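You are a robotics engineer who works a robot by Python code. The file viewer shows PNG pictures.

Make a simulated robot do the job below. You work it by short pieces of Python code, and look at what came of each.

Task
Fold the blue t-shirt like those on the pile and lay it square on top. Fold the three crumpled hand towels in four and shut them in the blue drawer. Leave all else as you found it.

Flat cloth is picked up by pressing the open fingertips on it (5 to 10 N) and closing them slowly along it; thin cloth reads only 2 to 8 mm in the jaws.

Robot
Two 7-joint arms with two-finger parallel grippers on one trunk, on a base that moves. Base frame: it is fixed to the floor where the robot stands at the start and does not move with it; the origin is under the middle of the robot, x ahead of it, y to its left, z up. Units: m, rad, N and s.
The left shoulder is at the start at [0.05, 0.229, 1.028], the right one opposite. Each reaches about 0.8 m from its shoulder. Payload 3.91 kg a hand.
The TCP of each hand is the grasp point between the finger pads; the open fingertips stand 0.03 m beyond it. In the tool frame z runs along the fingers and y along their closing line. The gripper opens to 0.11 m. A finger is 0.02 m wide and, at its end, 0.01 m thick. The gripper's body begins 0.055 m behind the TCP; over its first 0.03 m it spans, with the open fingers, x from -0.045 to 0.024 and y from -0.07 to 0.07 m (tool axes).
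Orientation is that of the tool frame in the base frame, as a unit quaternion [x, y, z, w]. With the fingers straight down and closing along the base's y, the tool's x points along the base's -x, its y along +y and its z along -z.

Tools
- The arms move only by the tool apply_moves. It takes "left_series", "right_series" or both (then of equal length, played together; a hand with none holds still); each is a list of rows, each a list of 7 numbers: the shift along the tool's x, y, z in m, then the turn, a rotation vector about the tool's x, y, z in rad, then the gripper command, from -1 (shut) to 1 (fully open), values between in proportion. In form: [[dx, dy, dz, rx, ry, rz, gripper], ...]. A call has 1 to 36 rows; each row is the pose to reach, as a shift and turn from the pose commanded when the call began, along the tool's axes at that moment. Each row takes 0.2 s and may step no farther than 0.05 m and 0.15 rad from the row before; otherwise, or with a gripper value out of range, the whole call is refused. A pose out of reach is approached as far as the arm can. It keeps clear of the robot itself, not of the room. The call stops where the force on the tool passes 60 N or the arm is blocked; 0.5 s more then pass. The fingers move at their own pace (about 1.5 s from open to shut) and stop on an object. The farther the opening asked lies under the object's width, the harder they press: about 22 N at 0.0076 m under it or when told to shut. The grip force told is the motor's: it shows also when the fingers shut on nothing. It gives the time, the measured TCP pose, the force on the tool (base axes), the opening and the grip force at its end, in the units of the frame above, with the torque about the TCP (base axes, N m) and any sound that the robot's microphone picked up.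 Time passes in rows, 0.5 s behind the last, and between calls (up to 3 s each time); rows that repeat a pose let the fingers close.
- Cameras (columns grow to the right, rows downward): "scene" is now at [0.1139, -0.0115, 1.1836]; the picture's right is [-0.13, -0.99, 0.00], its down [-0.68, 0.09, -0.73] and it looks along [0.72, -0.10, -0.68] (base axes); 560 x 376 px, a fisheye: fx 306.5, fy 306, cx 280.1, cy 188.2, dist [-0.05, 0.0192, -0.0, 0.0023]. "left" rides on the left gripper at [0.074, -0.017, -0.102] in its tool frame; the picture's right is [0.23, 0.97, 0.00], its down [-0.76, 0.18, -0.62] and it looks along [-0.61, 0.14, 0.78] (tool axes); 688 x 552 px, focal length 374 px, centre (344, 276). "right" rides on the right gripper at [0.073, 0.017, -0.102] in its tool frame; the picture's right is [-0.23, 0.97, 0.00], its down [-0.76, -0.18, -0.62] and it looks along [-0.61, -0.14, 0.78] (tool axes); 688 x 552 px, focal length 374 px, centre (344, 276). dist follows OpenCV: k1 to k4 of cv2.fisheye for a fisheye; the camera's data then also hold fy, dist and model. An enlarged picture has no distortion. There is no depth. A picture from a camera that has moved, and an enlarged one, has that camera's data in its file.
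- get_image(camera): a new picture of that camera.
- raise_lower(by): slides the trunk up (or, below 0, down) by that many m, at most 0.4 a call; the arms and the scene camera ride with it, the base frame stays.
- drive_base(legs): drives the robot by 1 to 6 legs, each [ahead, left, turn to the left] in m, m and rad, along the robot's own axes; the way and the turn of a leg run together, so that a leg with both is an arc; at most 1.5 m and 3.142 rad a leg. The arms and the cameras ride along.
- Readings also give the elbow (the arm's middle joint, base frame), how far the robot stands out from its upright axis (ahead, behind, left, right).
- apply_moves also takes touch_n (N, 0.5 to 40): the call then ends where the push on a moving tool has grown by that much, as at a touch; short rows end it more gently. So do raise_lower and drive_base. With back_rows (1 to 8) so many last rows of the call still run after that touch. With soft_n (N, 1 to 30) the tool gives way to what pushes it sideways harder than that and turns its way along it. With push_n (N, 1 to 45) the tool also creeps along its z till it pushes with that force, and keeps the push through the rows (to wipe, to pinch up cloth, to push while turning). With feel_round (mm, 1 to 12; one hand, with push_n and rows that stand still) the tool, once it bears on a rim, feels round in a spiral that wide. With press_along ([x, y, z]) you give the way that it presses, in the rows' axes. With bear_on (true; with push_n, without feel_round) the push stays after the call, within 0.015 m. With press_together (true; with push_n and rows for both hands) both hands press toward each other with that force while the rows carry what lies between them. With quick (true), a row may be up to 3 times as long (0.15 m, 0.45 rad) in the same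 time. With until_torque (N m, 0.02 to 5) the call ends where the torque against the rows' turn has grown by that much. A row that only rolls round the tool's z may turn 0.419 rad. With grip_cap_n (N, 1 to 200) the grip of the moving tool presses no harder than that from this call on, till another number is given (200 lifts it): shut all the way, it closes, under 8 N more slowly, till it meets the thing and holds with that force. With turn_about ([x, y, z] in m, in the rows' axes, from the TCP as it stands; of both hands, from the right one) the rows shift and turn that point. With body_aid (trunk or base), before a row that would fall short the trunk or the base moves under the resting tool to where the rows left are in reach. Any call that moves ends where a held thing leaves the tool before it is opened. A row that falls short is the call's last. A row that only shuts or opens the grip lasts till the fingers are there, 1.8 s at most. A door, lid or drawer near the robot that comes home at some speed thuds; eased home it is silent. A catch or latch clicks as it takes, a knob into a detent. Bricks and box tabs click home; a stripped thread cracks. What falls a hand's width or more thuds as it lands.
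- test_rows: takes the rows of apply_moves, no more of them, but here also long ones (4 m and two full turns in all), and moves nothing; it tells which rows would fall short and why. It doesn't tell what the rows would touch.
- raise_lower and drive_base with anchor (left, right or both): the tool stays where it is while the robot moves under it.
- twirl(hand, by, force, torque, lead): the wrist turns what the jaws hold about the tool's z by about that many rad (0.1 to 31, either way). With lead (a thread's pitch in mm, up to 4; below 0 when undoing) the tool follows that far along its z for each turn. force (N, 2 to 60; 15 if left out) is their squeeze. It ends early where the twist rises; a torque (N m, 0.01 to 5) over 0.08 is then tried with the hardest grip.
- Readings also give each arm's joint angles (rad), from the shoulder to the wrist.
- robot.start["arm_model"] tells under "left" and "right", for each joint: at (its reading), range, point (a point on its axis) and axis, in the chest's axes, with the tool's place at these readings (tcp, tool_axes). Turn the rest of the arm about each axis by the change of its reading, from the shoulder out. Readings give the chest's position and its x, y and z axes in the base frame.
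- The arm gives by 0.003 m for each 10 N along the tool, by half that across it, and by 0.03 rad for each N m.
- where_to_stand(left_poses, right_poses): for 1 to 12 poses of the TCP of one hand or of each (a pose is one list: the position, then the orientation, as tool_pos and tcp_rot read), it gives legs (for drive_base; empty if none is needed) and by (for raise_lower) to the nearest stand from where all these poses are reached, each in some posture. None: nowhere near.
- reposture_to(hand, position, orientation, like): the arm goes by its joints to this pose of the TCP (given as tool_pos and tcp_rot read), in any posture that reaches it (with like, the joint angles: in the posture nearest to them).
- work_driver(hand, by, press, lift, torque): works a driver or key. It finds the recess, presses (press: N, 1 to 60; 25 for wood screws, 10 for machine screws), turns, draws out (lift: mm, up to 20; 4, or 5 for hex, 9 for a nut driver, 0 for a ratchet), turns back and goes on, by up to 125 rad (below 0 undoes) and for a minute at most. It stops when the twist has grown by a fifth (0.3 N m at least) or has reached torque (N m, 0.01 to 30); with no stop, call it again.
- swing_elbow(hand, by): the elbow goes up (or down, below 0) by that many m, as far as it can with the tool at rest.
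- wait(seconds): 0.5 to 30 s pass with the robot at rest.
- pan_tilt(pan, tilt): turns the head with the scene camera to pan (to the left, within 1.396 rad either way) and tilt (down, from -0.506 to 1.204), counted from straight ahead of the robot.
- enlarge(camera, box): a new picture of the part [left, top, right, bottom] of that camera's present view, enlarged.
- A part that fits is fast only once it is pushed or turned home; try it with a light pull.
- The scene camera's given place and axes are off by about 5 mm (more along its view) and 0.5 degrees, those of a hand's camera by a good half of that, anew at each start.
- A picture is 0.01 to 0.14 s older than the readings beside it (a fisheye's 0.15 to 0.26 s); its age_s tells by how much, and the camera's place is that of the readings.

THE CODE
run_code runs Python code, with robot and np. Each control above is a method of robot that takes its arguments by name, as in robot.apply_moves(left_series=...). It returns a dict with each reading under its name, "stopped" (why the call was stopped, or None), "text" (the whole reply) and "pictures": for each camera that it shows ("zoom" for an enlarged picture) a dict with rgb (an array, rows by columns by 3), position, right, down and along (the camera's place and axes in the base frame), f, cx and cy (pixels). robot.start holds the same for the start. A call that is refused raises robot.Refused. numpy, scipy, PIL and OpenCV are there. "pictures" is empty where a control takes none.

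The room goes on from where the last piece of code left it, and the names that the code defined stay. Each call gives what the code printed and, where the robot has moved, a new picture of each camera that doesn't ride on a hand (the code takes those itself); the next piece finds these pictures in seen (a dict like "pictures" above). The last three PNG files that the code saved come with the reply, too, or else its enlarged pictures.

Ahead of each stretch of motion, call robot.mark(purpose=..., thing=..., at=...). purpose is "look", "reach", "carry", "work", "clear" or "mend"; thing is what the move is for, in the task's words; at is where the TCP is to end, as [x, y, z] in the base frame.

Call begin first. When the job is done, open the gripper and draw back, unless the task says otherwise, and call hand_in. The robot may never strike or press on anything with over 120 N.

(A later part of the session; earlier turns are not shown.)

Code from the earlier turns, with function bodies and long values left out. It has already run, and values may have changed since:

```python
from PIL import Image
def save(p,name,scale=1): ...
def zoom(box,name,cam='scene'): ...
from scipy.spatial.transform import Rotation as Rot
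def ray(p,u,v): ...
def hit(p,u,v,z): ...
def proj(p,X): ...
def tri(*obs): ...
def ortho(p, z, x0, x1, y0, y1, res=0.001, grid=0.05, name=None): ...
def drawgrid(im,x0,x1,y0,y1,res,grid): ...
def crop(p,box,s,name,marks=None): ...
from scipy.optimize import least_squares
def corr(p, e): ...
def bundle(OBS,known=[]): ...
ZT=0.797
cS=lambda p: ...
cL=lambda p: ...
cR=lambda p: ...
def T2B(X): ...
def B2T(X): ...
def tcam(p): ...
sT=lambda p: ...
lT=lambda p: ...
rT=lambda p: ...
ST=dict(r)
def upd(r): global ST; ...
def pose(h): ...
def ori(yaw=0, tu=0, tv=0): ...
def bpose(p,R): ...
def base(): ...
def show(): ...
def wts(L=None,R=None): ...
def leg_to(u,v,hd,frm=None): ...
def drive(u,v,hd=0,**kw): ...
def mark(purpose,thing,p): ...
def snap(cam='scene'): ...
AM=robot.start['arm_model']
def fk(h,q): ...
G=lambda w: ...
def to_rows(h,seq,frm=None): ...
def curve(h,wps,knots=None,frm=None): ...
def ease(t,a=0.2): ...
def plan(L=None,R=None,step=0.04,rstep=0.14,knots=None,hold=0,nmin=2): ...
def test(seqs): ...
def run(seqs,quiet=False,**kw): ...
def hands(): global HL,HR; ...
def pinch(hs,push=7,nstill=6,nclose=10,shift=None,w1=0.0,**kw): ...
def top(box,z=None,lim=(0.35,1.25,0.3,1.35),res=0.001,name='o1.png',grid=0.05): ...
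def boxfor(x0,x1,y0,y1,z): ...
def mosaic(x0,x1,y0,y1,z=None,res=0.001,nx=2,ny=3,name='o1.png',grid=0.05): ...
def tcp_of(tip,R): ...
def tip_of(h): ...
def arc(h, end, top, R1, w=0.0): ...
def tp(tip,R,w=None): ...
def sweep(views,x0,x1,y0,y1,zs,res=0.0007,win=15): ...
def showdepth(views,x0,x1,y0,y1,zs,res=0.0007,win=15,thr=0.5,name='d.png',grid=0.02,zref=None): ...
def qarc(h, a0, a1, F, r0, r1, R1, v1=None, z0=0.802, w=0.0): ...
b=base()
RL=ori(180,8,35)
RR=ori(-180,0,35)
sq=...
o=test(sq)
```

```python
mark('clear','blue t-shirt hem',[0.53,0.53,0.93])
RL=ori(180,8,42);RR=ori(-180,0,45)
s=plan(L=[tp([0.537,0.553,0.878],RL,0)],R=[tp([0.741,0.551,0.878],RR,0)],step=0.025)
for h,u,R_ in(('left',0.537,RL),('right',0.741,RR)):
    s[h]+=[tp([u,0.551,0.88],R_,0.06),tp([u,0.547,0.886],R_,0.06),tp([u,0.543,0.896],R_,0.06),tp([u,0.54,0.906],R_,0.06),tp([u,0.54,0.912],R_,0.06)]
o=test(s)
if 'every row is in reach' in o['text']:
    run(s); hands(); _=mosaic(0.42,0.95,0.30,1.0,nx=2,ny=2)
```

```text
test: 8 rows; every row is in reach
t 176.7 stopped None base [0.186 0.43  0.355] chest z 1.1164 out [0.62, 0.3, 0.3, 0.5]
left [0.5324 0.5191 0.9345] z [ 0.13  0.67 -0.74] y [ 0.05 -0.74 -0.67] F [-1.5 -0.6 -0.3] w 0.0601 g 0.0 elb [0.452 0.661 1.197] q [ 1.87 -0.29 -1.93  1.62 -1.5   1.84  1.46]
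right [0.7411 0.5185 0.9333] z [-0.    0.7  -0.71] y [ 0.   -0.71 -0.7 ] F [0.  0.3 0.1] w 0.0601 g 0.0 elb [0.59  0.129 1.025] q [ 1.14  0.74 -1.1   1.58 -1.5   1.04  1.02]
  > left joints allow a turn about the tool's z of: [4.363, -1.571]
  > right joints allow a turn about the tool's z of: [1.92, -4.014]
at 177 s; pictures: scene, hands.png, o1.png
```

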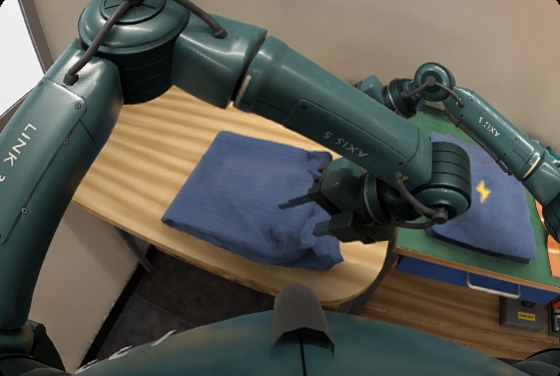

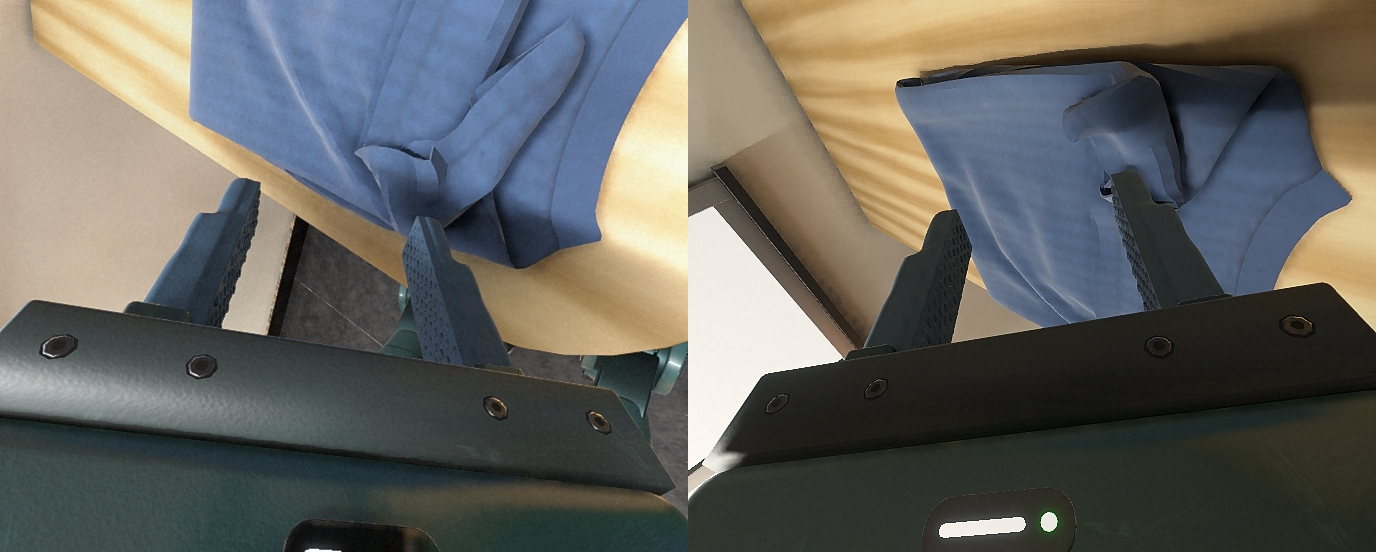

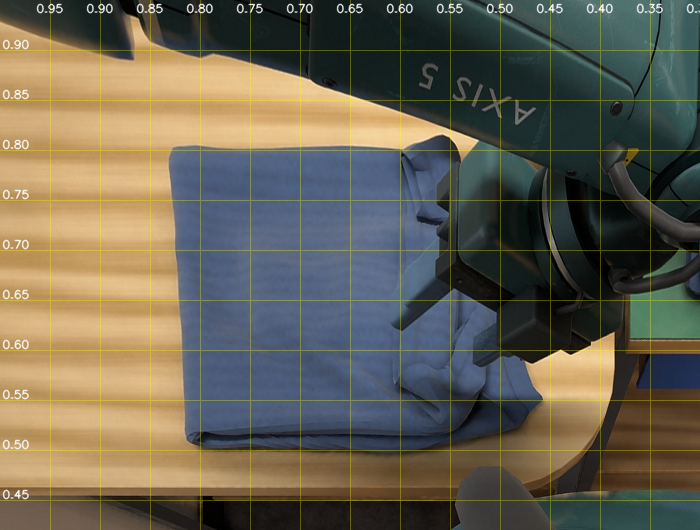

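```python
mark('mend','blue t-shirt hem',[0.55,0.60,0.91])
sq=plan(L=[tp([0.55,0.615,0.885],ori(180,8,-12),0.03)],R=[tp([0.74,0.61,0.885],ori(-180,0,0),0.03)],step=0.03)
o=test(sq)
if 'every row is in reach' in o['text']:
    HLa,HRa=HL,HR
    run(sq); hands(); _=mosaic(0.45,0.88,0.40,0.88,nx=2,ny=2,res=0.0006)
    z1=zoom([240,150,360,280],'z1.png')
```

```text
test: 9 rows; every row is in reach
t 179.0 stopped None base [0.186 0.43  0.355] chest z 1.1164 out [0.67, 0.3, 0.45, 0.3]
left [0.5468 0.6222 0.9138] z [ 0.14 -0.21 -0.97] y [-0.02 -0.98  0.21] F [-0.7 -0.3 -0.2] w 0.0309 g 0.1 elb [0.347 0.905 1.137] q [ 1.66  0.6  -1.74  1.98 -1.56  1.18  1.02]
right [0.74   0.6097 0.9152] z [-0.  0. -1.] y [-0. -1. -0.] F [-0.1  0.1  0.3] w 0.0309 g 0.0 elb [0.603 0.342 1.095] q [ 1.49  0.07 -1.44  0.88 -1.71  1.61  1.17]
  > left joints allow a turn about the tool's z of: [4.014, -1.92]
  > right joints allow a turn about the tool's z of: [1.745, -4.014]
z1.png (560, 560, 3) {'position': array([0.3977, 0.3819, 1.2639]), 'right': array([ 1.016e-01, -9.948e-01, -2.000e-04]), 'down': array([-0.7469, -0.0761, -0.6606]), 'along': array([ 0.6572,  0.0673, -0.7507]), 'f': 1248.5, 'cx': 191.7, 'cy': 161.0, 'age_s': 0.201}
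at 179 s; pictures: scene, hands.png, o1.png, z1.png
```

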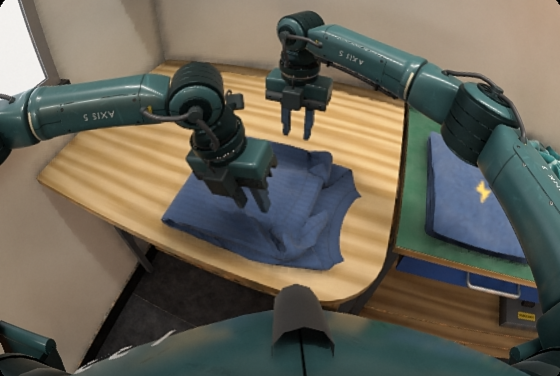

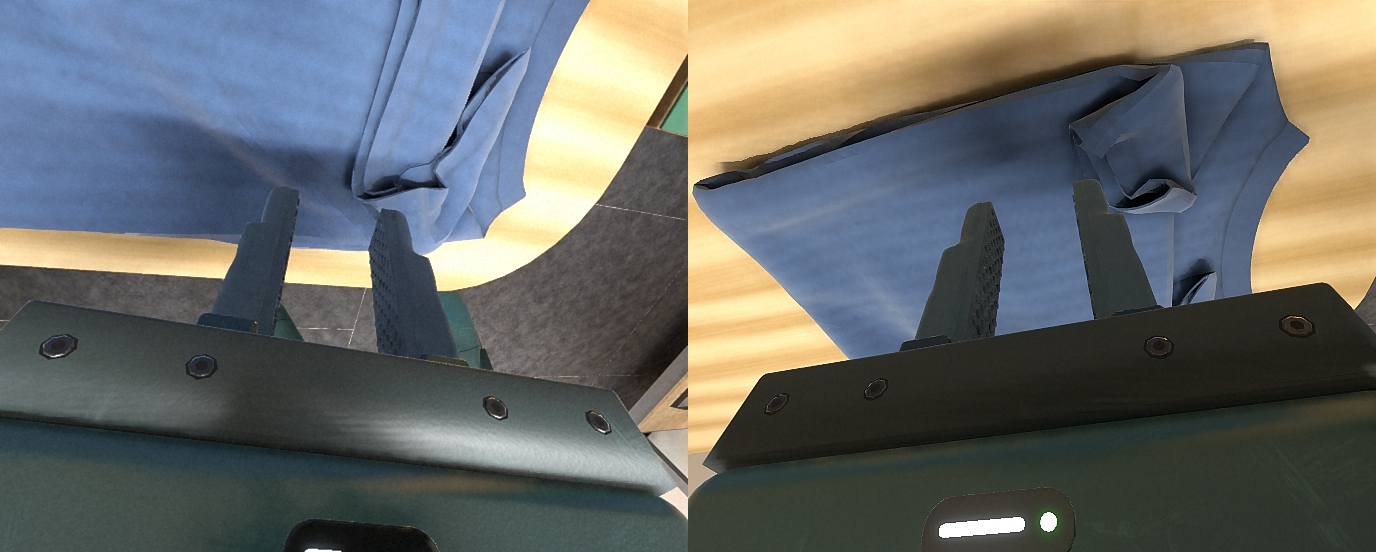

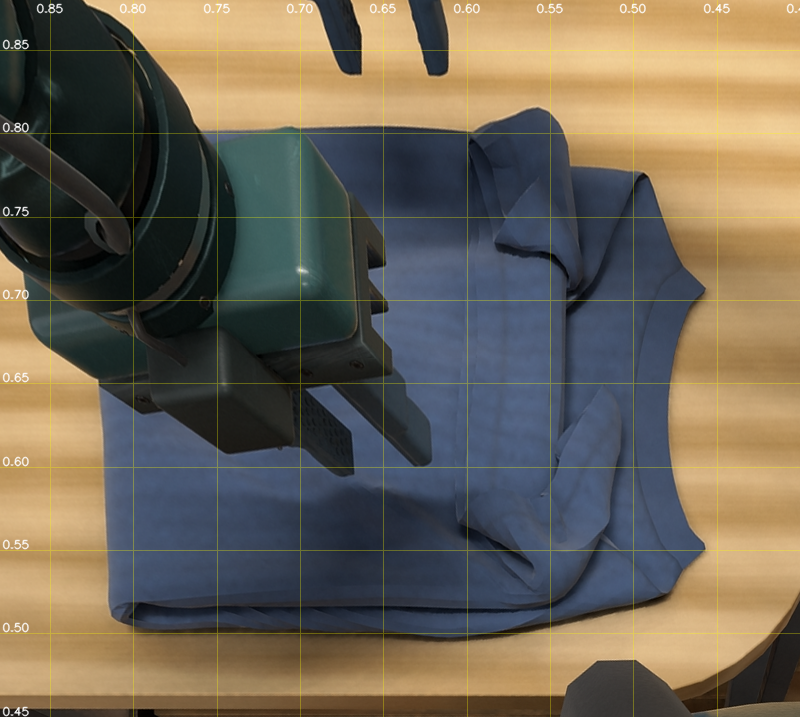

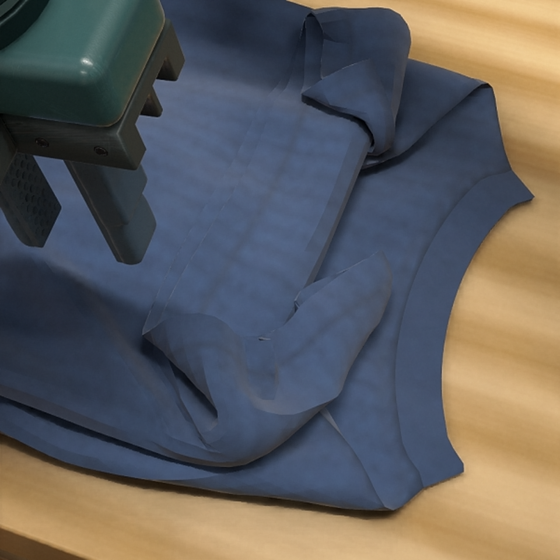

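```python
q=sT(z1)
print('near corner',tri((HL,359,197),(q,145,333)))
print('far corner',tri((HR,383,127),(q,308,12)))
print('far flap corner',tri((HR,425,209),(q,303,97)))
print('near flap corner',tri((HL,530,47),(q,384,254)))
print('shoulders',tri((HL,484,237),(q,392,510)),tri((HR,580,43),(q,489,84)))
print('collar',tri((HL,526,195),(q,463,471)),tri((HR,621,139),(q,533,199)))
Z,C=showdepth([HL,q],0.50,0.68,0.48,0.70,np.arange(0.795,0.86,0.0015),res=0.0005,win=30,thr=0.45,name='d1.png')
Z,C=showdepth([HR,q],0.66,0.82,0.48,0.70,np.arange(0.795,0.86,0.0015),res=0.0005,win=30,thr=0.45,name='d2.png')
```

```text
near corner (array([0.5451, 0.5897, 0.8384]), [0.0036, 0.0036])
far corner (array([0.7533, 0.5891, 0.8369]), [0.001, 0.001])
far flap corner (array([0.701 , 0.5744, 0.8301]), [0.0002, 0.0002])
near flap corner (array([0.6306, 0.5116, 0.8238]), [0.0035, 0.0035])
shoulders (array([0.5188, 0.4779, 0.8113]), [0.0025, 0.0025]) (array([0.761 , 0.4922, 0.8112]), [0.0, 0.0])
collar (array([0.5503, 0.4546, 0.8048]), [0.0042, 0.0042]) (array([0.7024, 0.4567, 0.8003]), [0.0001, 0.0001])
at 179 s; pictures: d1.png, d2.png
```

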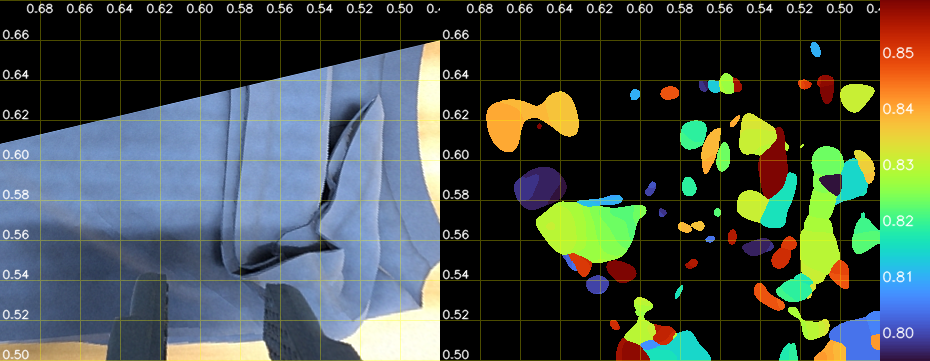

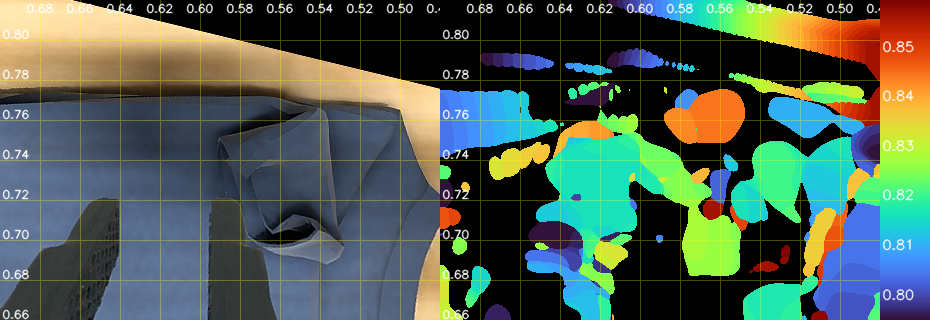

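```python
mark('mend','blue t-shirt hem',[0.555,0.47,0.85])
RL=ori(180,8,-18);RR=ori(-180,0,0)
sq=plan(L=[tp([0.556,0.622,0.845],RL,0),tp([0.556,0.61,0.82],RL,0),tp([0.556,0.55,0.82],RL,0),tp([0.553,0.475,0.82],RL,0),tp([0.55,0.46,0.865],RL,0)],
        R=[tp([0.74,0.622,0.845],RR,0),tp([0.74,0.612,0.815],RR,0),tp([0.74,0.55,0.816],RR,0),tp([0.742,0.475,0.819],RR,0),tp([0.742,0.46,0.865],RR,0)],step=0.016)
o=test(sq)
if 'every row is in reach' in o['text']:
    run(sq); hands(); _=mosaic(0.45,0.88,0.40,0.88,nx=2,ny=2,res=0.0006)
```

```text
test: 26 rows; every row is in reach
t 184.6 stopped None base [0.186 0.43  0.355] chest z 1.1171 out [0.62, 0.3, 0.32, 0.45]
left [0.5451 0.4691 0.8927] z [ 0.13 -0.3  -0.94] y [-0.02 -0.95  0.3 ] F [-0.8 -0.3  0. ] w 0.0 g 16.9 elb [0.426 0.811 1.111] q [ 1.56  0.2  -1.7   1.87 -1.68  1.11  1.33]
right [0.743  0.4605 0.8951] z [-0.  0. -1.] y [-0. -1. -0.] F [ 0.2  0.5 -0.1] w 0.0 g 17.2 elb [0.617 0.187 1.08 ] q [ 1.42  0.57 -1.45  1.43 -1.7   1.6   1.21]
  > left joints allow a turn about the tool's z of: [4.363, -1.745]
  > right joints allow a turn about the tool's z of: [1.745, -4.189]
at 185 s; pictures: scene, hands.png, o1.png
```

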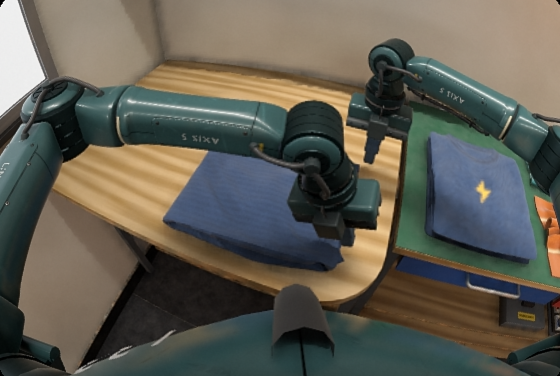

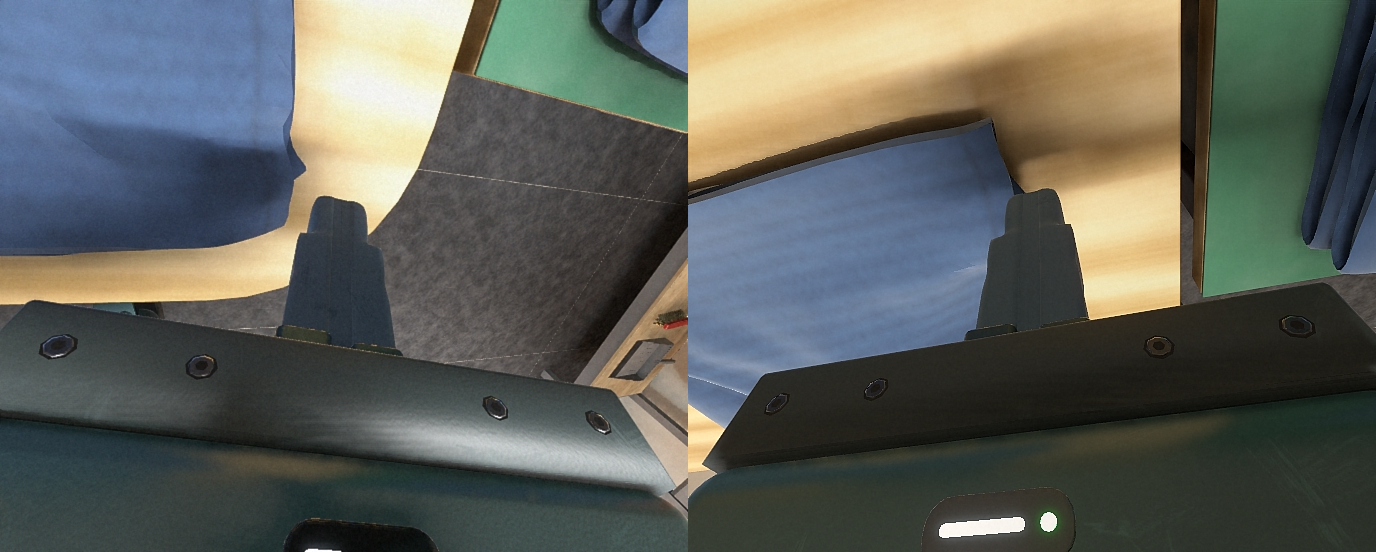

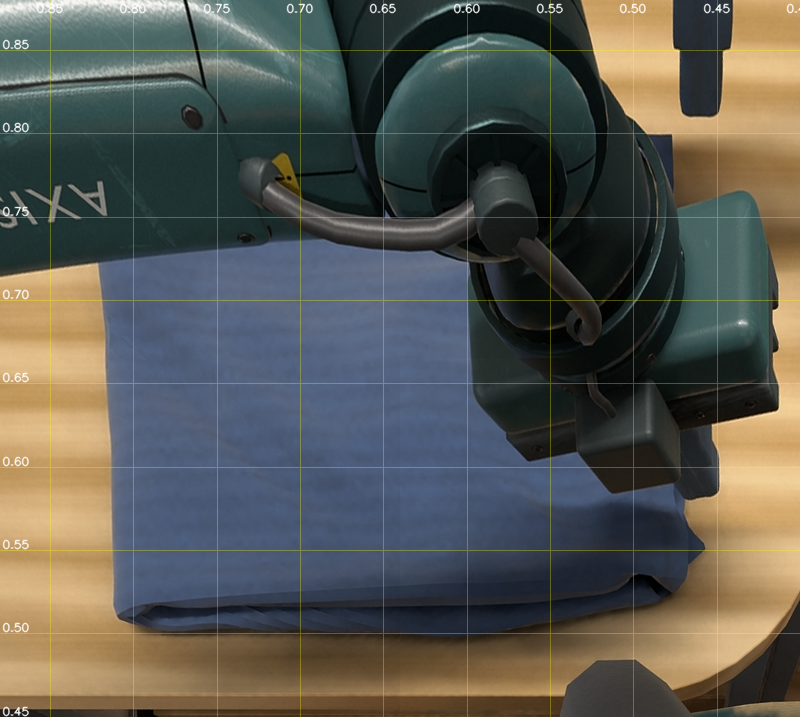

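```python
mark('work','blue t-shirt',[0.54,0.765,0.84])
C0=np.array([0.640,0.637]);C1=np.array([0.572,0.665])
relL=np.array([-0.095,-0.03]);relR=np.array([0.10,-0.03])
sq=plan(L=[tp([0.545,0.585,0.868],ori(180,3,-4),0),tp([*(C0+relL),0.816],ori(180),0)],R=[tp([0.74,0.585,0.868],ori(-180),0),tp([*(C0+relR),0.814],ori(-180),0)],step=0.028)
def spin(rel,yaw0,z):
    def f(s):
        a=-np.pi/2*s;c,s_=np.cos(a),np.sin(a);p=C0+(C1-C0)*s**1.5+np.array([c*rel[0]-s_*rel[1],s_*rel[0]+c*rel[1]])
        return np.array([p[0],p[1],z]),ori(yaw0-90*s),0.0
    return f
sp=plan(L=spin(relL,180,0.846),R=spin(relR,-180,0.844),step=0.016)
o=test({h:sq[h]+sp[h] for h in sq})
if 'every row is in reach' in o['text']:
    run(sq,quiet=True)
    sp={h:[(*pose(h),0.0)]*6+sp[h] for h in sp}
    run(sp,push_n=4); hands()
```

```text
test: 31 rows; right hand would fall short: row 30, 31 (row 30: joint 3, 7 at its end (1 is at the shoulder); short by 0.005 m and 0.035 rad; the last pose is in reach with the trunk moved by -0.3 m; with body_aid the robot looks for a place from which the rows are in reach)
at 185 s; pictures: scene
```

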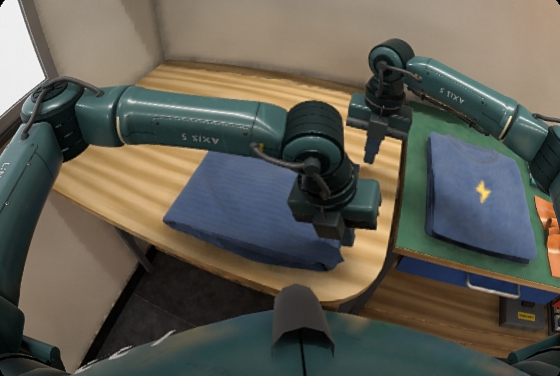

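```python
sq=plan(L=[tp([0.545,0.585,0.868],ori(180,3,-4),0),tp([*(C0+relL),0.816],ori(180),0)],R=[tp([0.74,0.585,0.868],ori(-168),0),tp([*(C0+relR),0.814],ori(-162),0)],step=0.028)
sp=plan(L=spin(relL,180,0.846),R=spin(relR,-162,0.844),step=0.016)
o=test({h:sq[h]+sp[h] for h in sq})
if 'every row is in reach' in o['text']:
    run(sq,quiet=True)
    sp={h:[(*pose(h),0.0)]*6+sp[h] for h in sp}
    run(sp,push_n=4); hands()
```

```text
test: 31 rows; every row is in reach
t 192.9 stopped None base [0.186 0.43  0.355] chest z 1.111 out [0.51, 0.3, 0.49, 0.34]
left [0.541  0.7605 0.837 ] z [-0. -0. -1.] y [-1.  0.  0.] F [-1.4 -1.8  4.1] w 0.0 g 17.2 elb [0.31  0.931 1.116] q [ 1.62  0.74 -1.9   1.8  -1.6   1.27 -0.87]
right [0.5428 0.5646 0.8372] z [ 0.  0. -1.] y [-0.95 -0.31 -0.  ] F [1.7 0.  5. ] w 0.0 g 17.2 elb [0.584 0.273 0.965] q [ 1.05  0.25 -1.28  1.8  -2.04  1.81  3.03]
  > left joints allow a turn about the tool's z of: [2.094, -3.84]
  > right joints allow a turn about the tool's z of: [0.0, -6.109]
at 193 s; pictures: scene, hands.png
```

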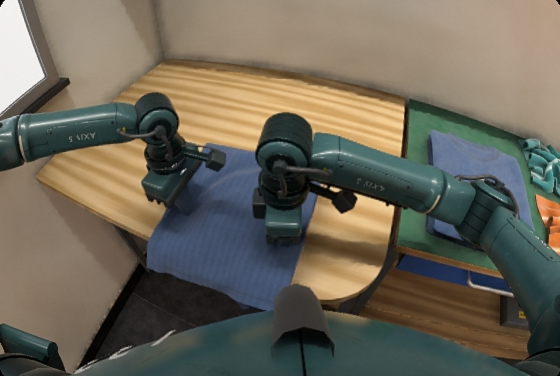

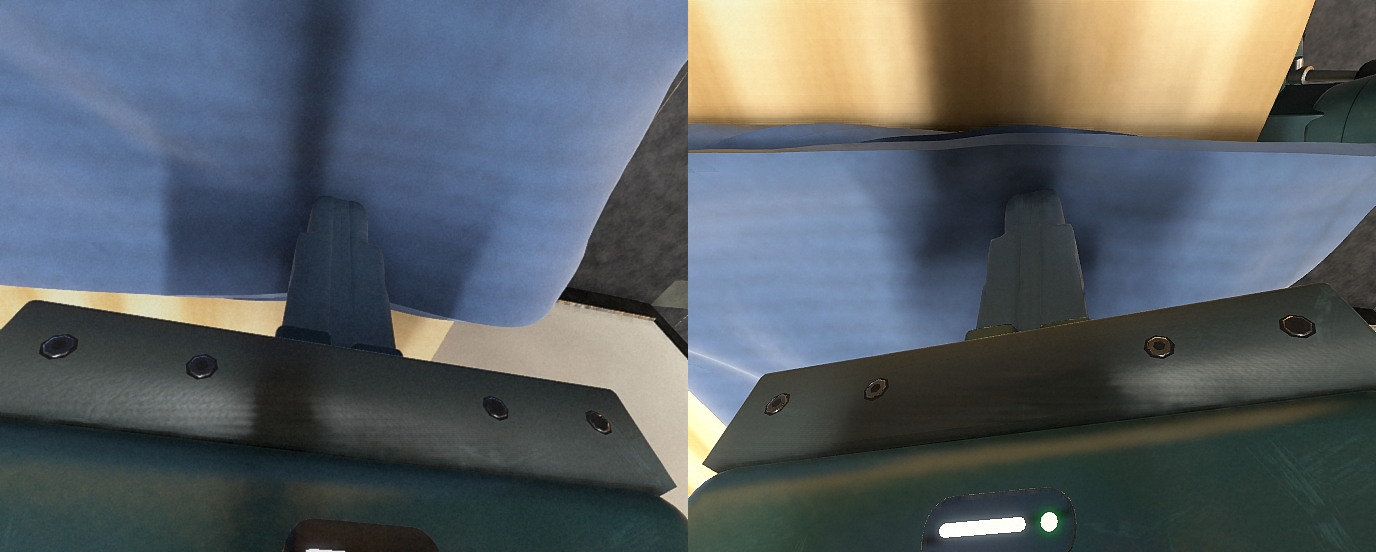

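```python
mark('reach','blue t-shirt',[0.42,0.76,0.82])
sq=plan(L=[tp([0.535,0.77,0.85],ori(90,3),0.01),tp([0.52,0.78,0.90],ori(90,15),0.05)],R=[tp([0.54,0.555,0.85],ori(-248,3),0.01),tp([0.53,0.53,0.90],ori(-245,12),0.05)],step=0.03)
o=test(sq)
if 'every row is in reach' in o['text']:
    run(sq,quiet=True)
    drive(-0.06,0.665,0)
    _=mosaic(0.33,0.85,0.42,0.92,z=ZT+0.015,nx=2,ny=2,res=0.0007)
    z1=zoom([195,100,365,240],'z1.png')
```

```text
test: 5 rows; right hand would fall short: row 4, 5 (row 4: joint 6, 7 at its end (1 is at the shoulder); short by 0.027 m and 0.07 rad; another posture of the arm reaches the last pose; with body_aid the robot looks for a place from which the rows are in reach)
at 193 s; pictures: scene
```

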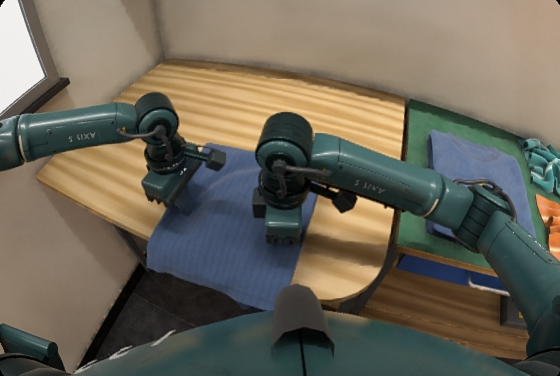

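```python
def to_chest(p,R,b,cz):
    Rb=Rot.from_euler('z',b[2]).as_matrix(); return Rb.T@(np.array(p)-[b[0],b[1],cz]),Rb.T@R
def ik(h,p,R,b,cz,swivel_out=True,q0=None,n=12):
    pc,Rc=to_chest(p,R,b,cz); lim=np.array(AM[h]['range']); out=[]; rng=np.random.default_rng(0)
    sg=1 if h=='left' else -1
    for k in range(n):
        s=np.array([1.3,0.6,-1.5,1.4,-1.6,1.2,0.0]) if k==0 else np.array([1.3,0.6,-1.5,1.4,0,0,0])+rng.uniform(-1,1,7)*[.5,.5,.5,.5,2.5,1.8,2.8]
        if q0 is not None and k==0: s=np.array(q0)
        s=np.clip(s,lim[:,0]+.02,lim[:,1]-.02)
        def f(q):
            a,Ra,pts=fk(h,q); return np.r_[(a-pc)*10,Rot.from_matrix(Ra.T@Rc).as_rotvec(),0.03*(q[2]+1.4)]
        r_=least_squares(f,s,bounds=(lim[:,0],lim[:,1]),max_nfev=60)
        if np.abs(r_.fun[:6]).max()<0.01 and not any(np.abs(r_.x-o).max()<0.3 for o in out): out.append(r_.x)
    return [o.round(2) for o in out]
for h,v,yaws in(('left',0.76,(90,270)),('right',0.57,(-90,-270))):
    for y in yaws:
        print(h,y)
        print('  grip',ik(h,*tp([0.455,v,0.805],ori(y,80))[:2],(-0.06,0.665,0),1.11))
        print('  hang',ik(h,*tp([0.50,v,1.17],ori(y,10))[:2],(0.0,0.665,0),1.25,n=5))
        print('  lay ',ik(h,*tp([0.92,v-0.487,0.86],ori(y,-35))[:2],(0.44,0.178,0),1.11,n=5))
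```

```text
left 90
  grip [array([ 0.6 ,  0.56, -1.4 ,  1.9 ,  2.42,  1.29,  0.05]), array([ 0.73,  0.57, -1.55,  1.9 , -0.67, -1.36, -3.  ]), array([ 0.34,  0.49, -1.08,  1.9 , -0.83, -1.12,  3.  ])]
  hang [array([ 1.77,  0.47, -1.4 ,  1.6 , -1.55,  1.75, -0.44]), array([ 1.77,  0.47, -1.4 ,  1.6 ,  1.59, -1.75,  2.7 ])]
  lay  [array([ 1.39,  0.16, -1.43,  0.81, -1.38,  2.01, -0.85]), array([ 1.39,  0.16, -1.43,  0.81,  1.76, -2.01,  2.29])]
left 270
  grip [array([ 0.6 ,  0.56, -1.4 ,  1.9 , -0.73, -1.29,  0.05]), array([ 0.73,  0.57, -1.55,  1.9 ,  2.47,  1.36, -3.  ])]
  hang [array([ 1.77,  0.47, -1.4 ,  1.6 , -1.55,  1.75,  2.7 ])]
  lay  [array([ 1.39,  0.16, -1.43,  0.81, -1.38,  2.01,  2.29])]
right -90
  grip [array([ 0.6 ,  0.56, -1.4 ,  1.9 ,  2.42,  1.29,  0.05]), array([ 0.73,  0.57, -1.55,  1.9 , -0.67, -1.36, -3.  ]), array([ 0.34,  0.48, -1.08,  1.9 , -0.83, -1.12,  3.  ])]
  hang [array([ 1.77,  0.47, -1.4 ,  1.6 , -1.55,  1.75, -0.44]), array([ 1.77,  0.47, -1.4 ,  1.6 ,  1.59, -1.75,  2.7 ])]
  lay  [array([ 1.39,  0.16, -1.43,  0.81, -1.38,  2.01, -0.85]), array([ 1.39,  0.16, -1.43,  0.81,  1.76, -2.01,  2.29])]
right -270
  grip [array([ 0.6 ,  0.56, -1.4 ,  1.9 , -0.73, -1.29,  0.05]), array([ 0.73,  0.57, -1.55,  1.9 ,  2.47,  1.36, -3.  ])]
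  hang [array([ 1.77,  0.47, -1.4 ,  1.6 , -1.55,  1.75,  2.7 ])]
  lay  [array([ 1.39,  0.16, -1.43,  0.81, -1.38,  2.01,  2.29])]
at 193 s; pictures: none, as the robot has not moved
```

```python
sq=plan(L=[tp([0.535,0.77,0.85],ori(92,0),0.01),tp([0.535,0.785,0.90],ori(100,0),0.05)],R=[tp([0.545,0.555,0.85],ori(-240,0),0.01),tp([0.555,0.51,0.90],ori(-218,0),0.05)],step=0.03)
o=test(sq)
if 'every row is in reach' in o['text']:
    run(sq,quiet=True)
    drive(-0.08,0.665,0)
    _=mosaic(0.33,0.85,0.42,0.92,z=ZT+0.015,nx=2,ny=2,res=0.0007)
    z1=zoom([195,100,365,240],'z1.png')
```

```text
test: 6 rows; every row is in reach
t 201.2 stopped None base [-0.079  0.666  0.005] chest z 1.1097 out [0.51, 0.3, 0.51, 0.41]
left [0.371  0.8756 0.9279] z [ 0.  0. -1.] y [-0.98  0.17 -0.  ] F [-0.6  0.3 -0.2] w 0.0497 g 0.1 elb [0.188 1.112 1.153] q [ 1.79  0.83 -1.83  1.84 -1.46  1.44 -0.76]
right [0.2934 0.6115 0.928 ] z [ 0.  0. -1.] y [-0.85 -0.53  0.  ] F [ 0.2 -0.1  0. ] w 0.0497 g 0.1 elb [0.255 0.317 1.068] q [ 1.41  0.46 -1.37  1.99 -1.65  1.74  2.52]
z1.png (560, 560, 3) {'position': array([0.1972, 0.6368, 1.2571]), 'right': array([-2.491e-01, -9.685e-01, -1.000e-04]), 'down': array([-0.7272,  0.1871, -0.6605]), 'along': array([ 0.6397, -0.1644, -0.7509]), 'f': 947.4, 'cx': 280.0, 'cy': 341.8, 'age_s': 0.213}
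at 201 s; pictures: scene, o1.png, z1.png
```

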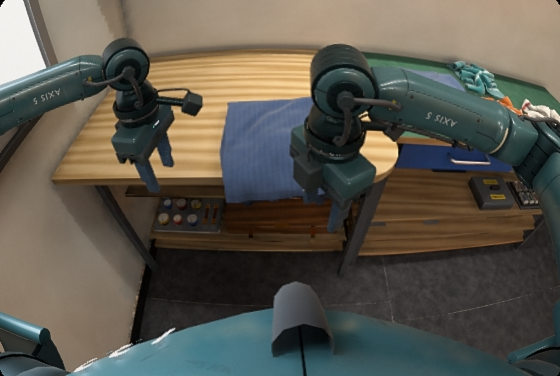

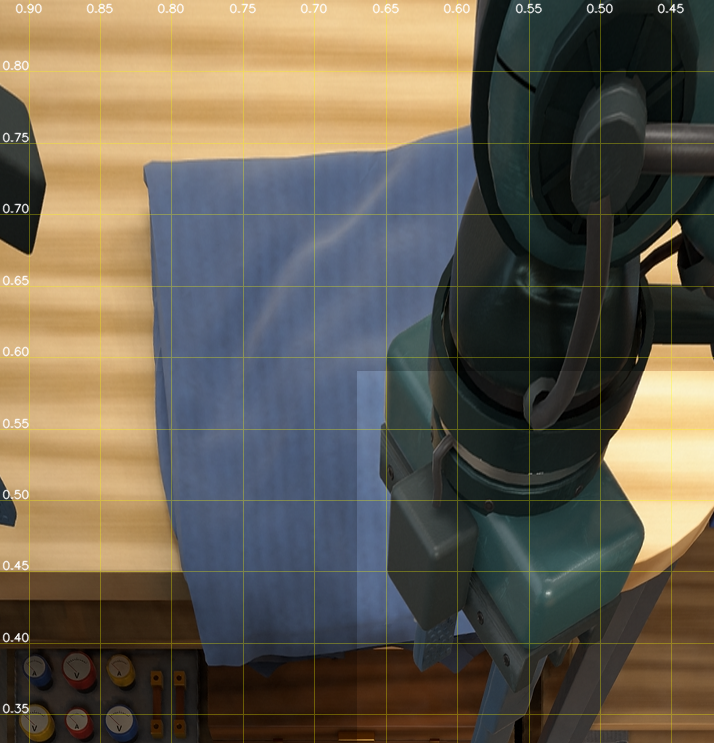

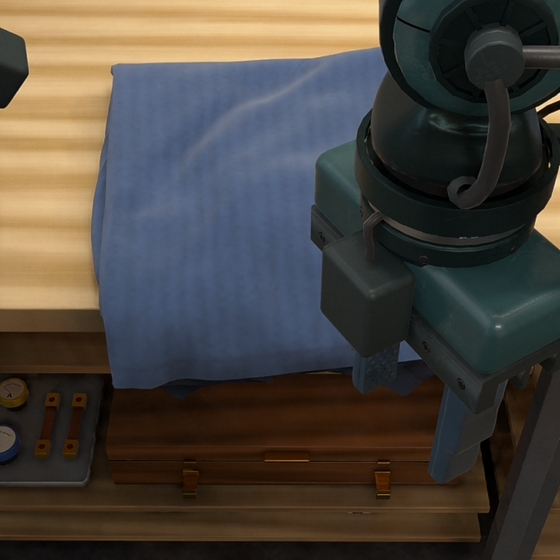

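```python
def from_chest(a,b=None,cz=None):
    b=base() if b is None else b; cz=ST['chest position'][2] if cz is None else cz
    return np.array(a)@Rot.from_euler('z',b[2]).as_matrix().T+[b[0],b[1],cz]
PRE={}
for h,v,y in(('left',0.76,270),('right',0.575,-270)):
    p,R,_=tp([0.33,v,0.80],ori(y,88))
    sol=ik(h,p,R,base(),ST['chest position'][2],q0=[0.6,0.56,-1.4,1.9,-0.73,-1.29,0.05],n=1); print(h,sol)
    PRE[h]=(p,R,sol[0]); q0=np.array(ST[h+'_joint angles'])
    for s in np.linspace(0,1,9):
        a,Ra,pts=fk(h,q0+(sol[0]-q0)*s); print('  tip',from_chest(a+0.03*Ra[:,2]).round(3),'elbow',from_chest(pts[3]).round(3))
```

```text
left [array([ 0.28,  0.59, -1.4 ,  2.02, -1.18, -1.38,  0.08])]
  tip [0.371 0.877 0.898] elbow [0.188 1.113 1.154]
  tip [0.363 0.783 0.853] elbow [0.199 1.106 1.113]
  tip [0.348 0.699 0.836] elbow [0.202 1.098 1.07 ]
  tip [0.338 0.636 0.842] elbow [0.196 1.091 1.026]
  tip [0.338 0.603 0.859] elbow [0.182 1.083 0.983]
  tip [0.349 0.603 0.872] elbow [0.159 1.076 0.942]
  tip [0.361 0.634 0.868] elbow [0.129 1.068 0.906]
  tip [0.36  0.691 0.843] elbow [0.091 1.06  0.875]
  tip [0.33  0.762 0.801] elbow [0.047 1.052 0.853]
right [array([ 0.28,  0.58, -1.4 ,  2.02, -1.18, -1.39,  0.08])]
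  tip [0.294 0.612 0.898] elbow [0.256 0.318 1.069]
  tip [0.258 0.691 0.871] elbow [0.246 0.314 1.03 ]
  tip [0.234 0.758 0.877] elbow [0.23  0.31  0.993]
  tip [0.233 0.801 0.902] elbow [0.209 0.305 0.958]
  tip [0.259 0.814 0.926] elbow [0.184 0.301 0.928]
  tip [0.3   0.793 0.931] elbow [0.155 0.297 0.901]
  tip [0.338 0.741 0.909] elbow [0.123 0.293 0.879]
  tip [0.353 0.665 0.862] elbow [0.088 0.288 0.863]
  tip [0.331 0.576 0.803] elbow [0.051 0.284 0.851]
at 201 s; pictures: none, as the robot has not moved
```

```python
for h,v,y in(('left',0.90,270),('right',0.47,-270)):
    p,R,_=tp([0.36,v,0.81],ori(y,88))
    sol=ik(h,p,R,base(),ST['chest position'][2],q0=[0.6,0.56,-1.4,1.9,-0.73,-1.29,0.05],n=1); print(h,sol)
    PRE[h]=(p,R,sol[0]); q0=np.array(ST[h+'_joint angles'])
    for s in np.linspace(0,1,9):
        a,Ra,pts=fk(h,q0+(sol[0]-q0)*s); print('  tip',from_chest(a+0.03*Ra[:,2]).round(3),'elbow',from_chest(pts[3]).round(3))
```

```text
left [array([ 0.38,  1.03, -1.4 ,  2.1 , -1.1 , -1.24,  0.4 ])]
  tip [0.371 0.877 0.898] elbow [0.188 1.113 1.154]
  tip [0.364 0.804 0.857] elbow [0.187 1.118 1.115]
  tip [0.358 0.744 0.841] elbow [0.179 1.123 1.079]
  tip [0.36  0.705 0.843] elbow [0.165 1.128 1.045]
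  tip [0.371 0.694 0.851] elbow [0.147 1.133 1.015]
  tip [0.386 0.712 0.855] elbow [0.123 1.138 0.99 ]
  tip [0.395 0.758 0.849] elbow [0.096 1.142 0.97 ]
  tip [0.389 0.824 0.832] elbow [0.068 1.147 0.956]
  tip [0.36  0.901 0.809] elbow [0.038 1.151 0.947]
right [array([ 0.38,  0.92, -1.4 ,  2.1 , -1.09, -1.29,  0.3 ])]
  tip [0.294 0.612 0.898] elbow [0.256 0.318 1.069]
  tip [0.265 0.675 0.872] elbow [0.242 0.302 1.035]
  tip [0.25  0.726 0.874] elbow [0.222 0.286 1.004]
  tip [0.258 0.756 0.892] elbow [0.199 0.271 0.977]
  tip [0.288 0.757 0.909] elbow [0.172 0.256 0.956]
  tip [0.33  0.725 0.91 ] elbow [0.143 0.242 0.939]
  tip [0.367 0.661 0.891] elbow [0.113 0.228 0.928]
  tip [0.382 0.573 0.854] elbow [0.082 0.215 0.922]
  tip [0.361 0.471 0.813] elbow [0.052 0.203 0.922]
at 201 s; pictures: none, as the robot has not moved
```

```python
def repost(h,p,R,like=None):
    b=bpose(p,R); kw={} if like is None else {'like':[float(x) for x in like]}
    return upd(robot.reposture_to(hand=h,position=b[:3],orientation=b[3:],**kw))
for h,v,y in(('left',0.90,270),('right',0.49,-270)):
    p,R,_=tp([0.335,v,0.835],ori(y,88))
    sol=ik(h,p,R,base(),ST['chest position'][2],q0=[0.6,0.56,-1.4,1.9,-0.73,-1.29,0.05],n=1); print(h,sol)
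    repost(h,p,R,sol[0]); show()
    if ST['stopped']: break
hands(); z1=zoom([195,100,365,240],'z1.png')
```

```text
left [array([ 0.35,  1.09, -1.4 ,  2.23, -1.11, -1.29,  0.35])]
t 205.2 stopped None base [-0.079  0.666  0.005] chest z 1.1102 out [0.44, 0.3, 0.56, 0.41]
left [0.3047 0.9005 0.8357] z [ 1.   -0.   -0.04] y [ 0.04 -0.    1.  ] F [-3.3 -2.2 -0.4] w 0.0497 g 0.1 elb [0.017 1.161 0.957] q [ 0.28  1.09 -1.32  2.23 -1.12 -1.25  0.34]
right [0.2931 0.6116 0.9281] z [ 0.  0. -1.] y [-0.85 -0.53  0.  ] F [ 0.2 -0.   0. ] w 0.0497 g 0.2 elb [0.255 0.318 1.069] q [ 1.41  0.46 -1.38  1.99 -1.65  1.74  2.52]
right [array([ 0.34,  0.9 , -1.4 ,  2.22, -1.1 , -1.36,  0.18])]
t 209.6 stopped None base [-0.079  0.666  0.005] chest z 1.1093 out [0.42, 0.3, 0.56, 0.52]
left [0.3051 0.9003 0.8359] z [ 1.   -0.   -0.04] y [ 0.04 -0.    1.  ] F [-3.3 -2.1 -0.6] w 0.0497 g 0.0 elb [0.018 1.161 0.956] q [ 0.28  1.09 -1.32  2.23 -1.11 -1.25  0.33]
right [0.3047 0.4899 0.8365] z [ 1.   -0.   -0.04] y [-0.04  0.   -1.  ] F [0.9 0.1 0.7] w 0.0497 g 0.1 elb [0.035 0.208 0.909] q [ 0.28  0.89 -1.33  2.22 -1.1  -1.32  0.16]
z1.png (560, 560, 3) {'position': array([0.1969, 0.6372, 1.2568]), 'right': array([-0.2491, -0.9685,  0.    ]), 'down': array([-0.7271,  0.187 , -0.6606]), 'along': array([ 0.6398, -0.1645, -0.7507]), 'f': 947.4, 'cx': 280.0, 'cy': 341.8, 'age_s': 0.202}
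at 210 s; pictures: scene, hands.png, z1.png
```

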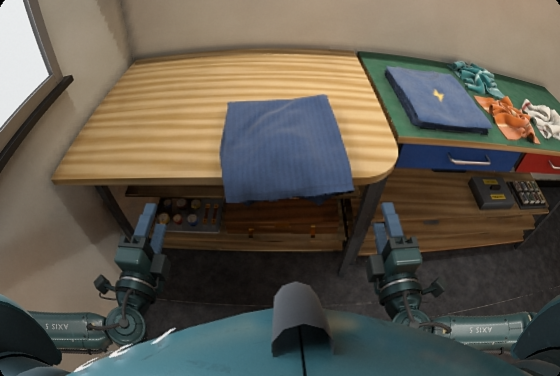

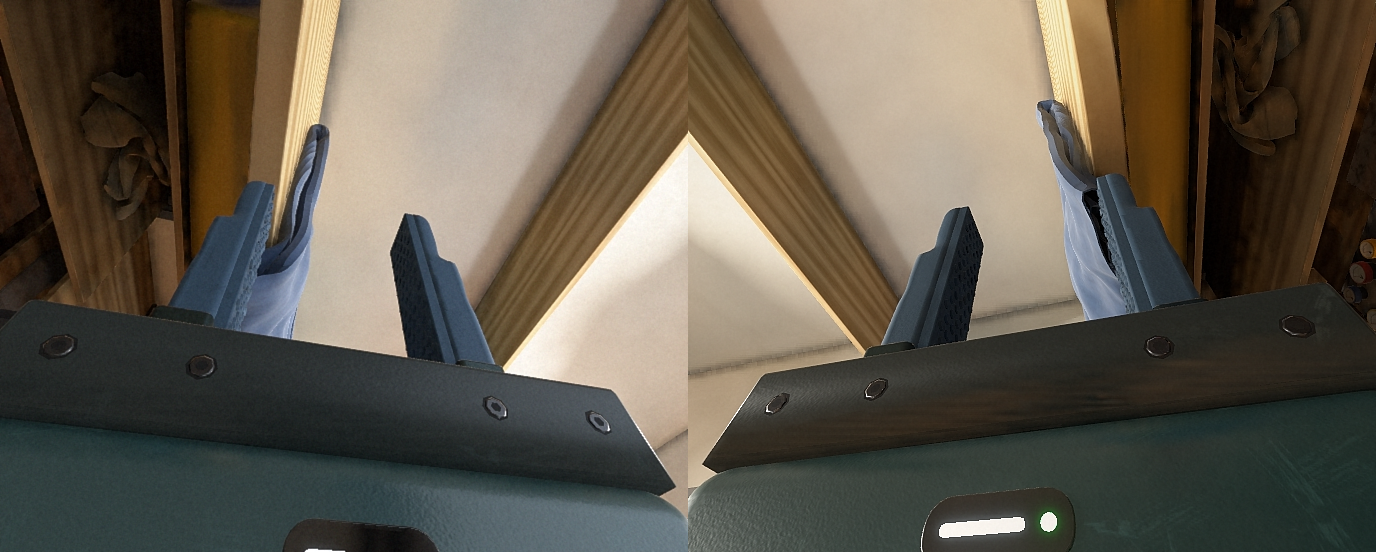

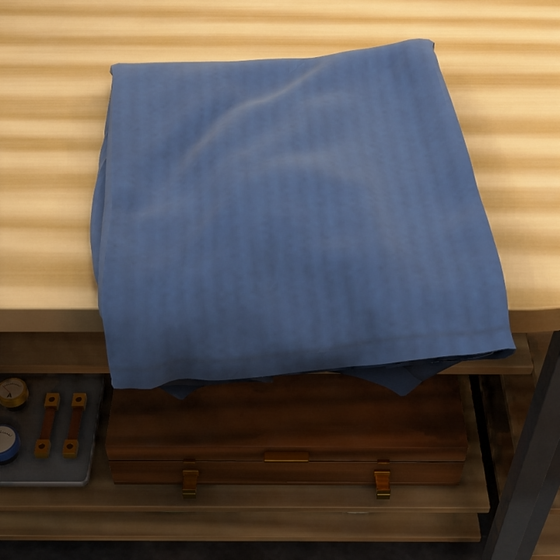

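```python
RL=ori(270,90);RR=ori(-270,90)
sq=plan(L=[tp([0.35,0.79,0.80],RL,0.085),tp([0.372,0.748,0.79],RL,0.09)],R=[tp([0.36,0.535,0.80],RR,0.085),tp([0.385,0.553,0.79],RR,0.09)],step=0.03,knots=[0,0.7,1])
o=test(sq)
if 'every row is in reach' in o['text']:
    run(sq); hands(); z1=zoom([205,140,375,250],'z1.png')
    Image.fromarray(np.hstack([np.rot90(HL['rgb'],1),np.rot90(HR['rgb'],-1)])).save('hands.png')
```

```text
test: 7 rows; every row is in reach
t 211.5 stopped None base [-0.079  0.666  0.005] chest z 1.1099 out [0.47, 0.3, 0.42, 0.45]
left [0.3422 0.7474 0.7909] z [1. 0. 0.] y [-0.  0.  1.] F [-3.1 -2.1 -0.5] w 0.0896 g 0.2 elb [0.072 1.03  0.849] q [ 0.36  0.51 -1.39  1.86 -1.16 -1.33  0.14]
right [0.3552 0.554  0.7897] z [ 1.  0. -0.] y [-0.   -0.01 -1.  ] F [ 0.7 -0.1  0.7] w 0.0896 g 0.1 elb [0.07  0.277 0.863] q [ 0.36  0.6  -1.35  1.88 -1.14 -1.28  0.19]
  > left joints allow a turn about the tool's z of: [3.84, -2.967]
  > right joints allow a turn about the tool's z of: [2.967, -3.84]
z1.png (560, 560, 3) {'position': array([0.197 , 0.6372, 1.2575]), 'right': array([-0.2491, -0.9685,  0.    ]), 'down': array([-0.7271,  0.187 , -0.6606]), 'along': array([ 0.6398, -0.1646, -0.7507]), 'f': 962.0, 'cx': 245.2, 'cy': 256.8, 'age_s': 0.2}
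at 211 s; pictures: scene, z1.png, hands.png
```

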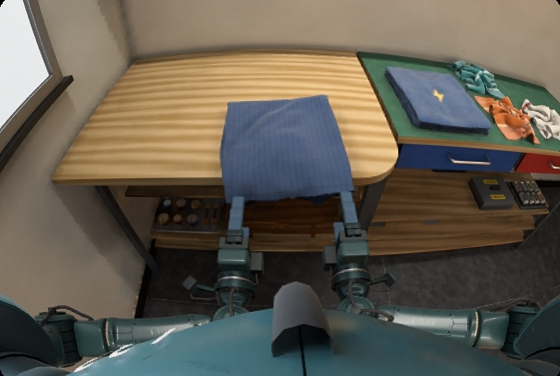

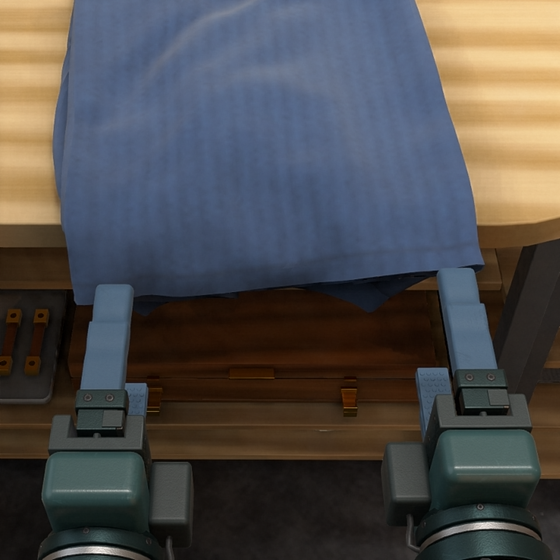

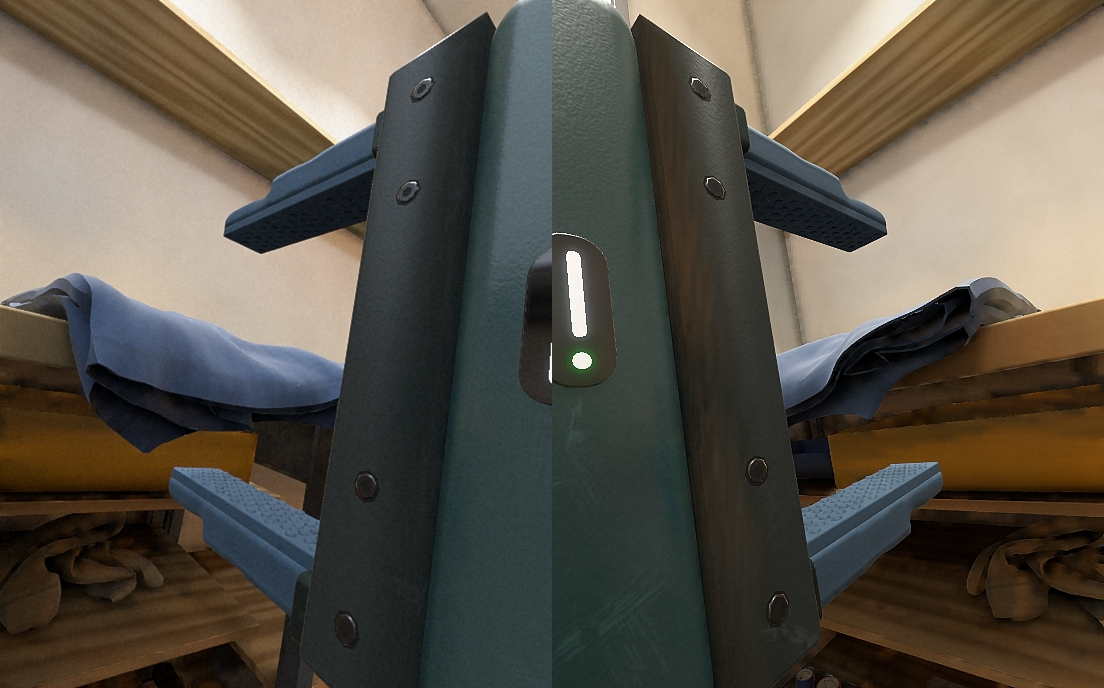

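```python
q=sT(z1)
lp=lambda x,y:(HL,687-y,x); rp=lambda x,y:(HR,y,551-(x-552))
print('L hem',tri(lp(88,367),(q,76,304)),'L collar',tri(lp(143,452),(q,143,315)))
print('R hem',tri(rp(970,289),(q,484,265)),'R collar',tri(rp(873,420),(q,372,312)))
def on_u(p,u,v,U):
    o,d=ray(p,u,v); return (o+d*(U-o[0])/d[0]).round(4)
print('table edge top L',on_u(*lp(30,312),0.463),'bottom',on_u(*lp(30,362),0.463))
print('table edge top R',on_u(*rp(1080,305),0.463),'bottom',on_u(*rp(1080,347),0.463))
print('edge scene',hit(q,20,225,ZT).round(4),hit(q,490,226,ZT).round(4))
for n,a in(('Lsh',lp(90,400)),('Rsh',rp(965,345))): print(n,[on_u(*a,U) for U in(0.42,0.43,0.44)])
```

```text
L hem (array([0.4117, 0.7849, 0.7788]), [0.0016, 0.0016]) L collar (array([0.432 , 0.7462, 0.7415]), [0.0011, 0.0011])
R hem (array([0.4172, 0.5288, 0.8094]), [0.0008, 0.0008]) R collar (array([0.4198, 0.5926, 0.759 ]), [0.0007, 0.0007])
table edge top L [0.463  0.8078 0.801 ] bottom [0.463  0.8021 0.7767]
table edge top R [0.463  0.496  0.7955] bottom [0.463  0.5005 0.7763]
edge scene [0.463  0.8242 0.797 ] [0.4624 0.5148 0.797 ]
Lsh [array([0.42  , 0.7806, 0.7654]), array([0.43  , 0.7783, 0.7646]), array([0.44  , 0.7759, 0.7638])]
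Rsh [array([0.42  , 0.5381, 0.7862]), array([0.43  , 0.5414, 0.7869]), array([0.44  , 0.5446, 0.7876])]
at 211 s; pictures: none, as the robot has not moved
```

```python
RL=ori(270,112);RR=ori(-270,108)
gl=np.array([0.449,0.760,0.799]);gr=np.array([0.450,0.557,0.802])
sq=plan(L=[tp(gl-0.06*RL[:,2],RL,0.11),tp(gl,RL,0.11)],R=[tp(gr-0.05*RR[:,2],RR,0.095),tp(gr,RR,0.095)],step=0.018,knots=[0,0.45,1])
o=test(sq)
if 'every row is in reach' in o['text']:
    run(sq)
    def handsrot():
        hands(); Image.fromarray(np.hstack([np.rot90(HL['rgb'],1),np.rot90(HR['rgb'],-1)])).save('hands.png')
    handsrot()
```

```text
test: 9 rows; every row is in reach
t 213.6 stopped None base [-0.079  0.666  0.005] chest z 1.1099 out [0.56, 0.3, 0.39, 0.42]
left [0.4214 0.76   0.7875] z [0.93 0.   0.37] y [-0.37  0.    0.93] F [-3.7 -2.1 -0.9] w 0.1086 g 0.0 elb [0.112 0.993 0.851] q [ 0.49  0.38 -1.38  1.36 -1.52 -1.33  0.57]
right [0.4213 0.5568 0.7932] z [0.95 0.   0.31] y [ 0.31  0.   -0.95] F [ 1.2 -0.1  0.9] w 0.0956 g 0.1 elb [0.105 0.318 0.857] q [ 0.47  0.46 -1.35  1.48 -1.45 -1.27  0.52]
  > left joints allow a turn about the tool's z of: [3.491, -2.269]
  > right joints allow a turn about the tool's z of: [2.443, -3.491]
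at 214 s; pictures: scene, hands.png
```

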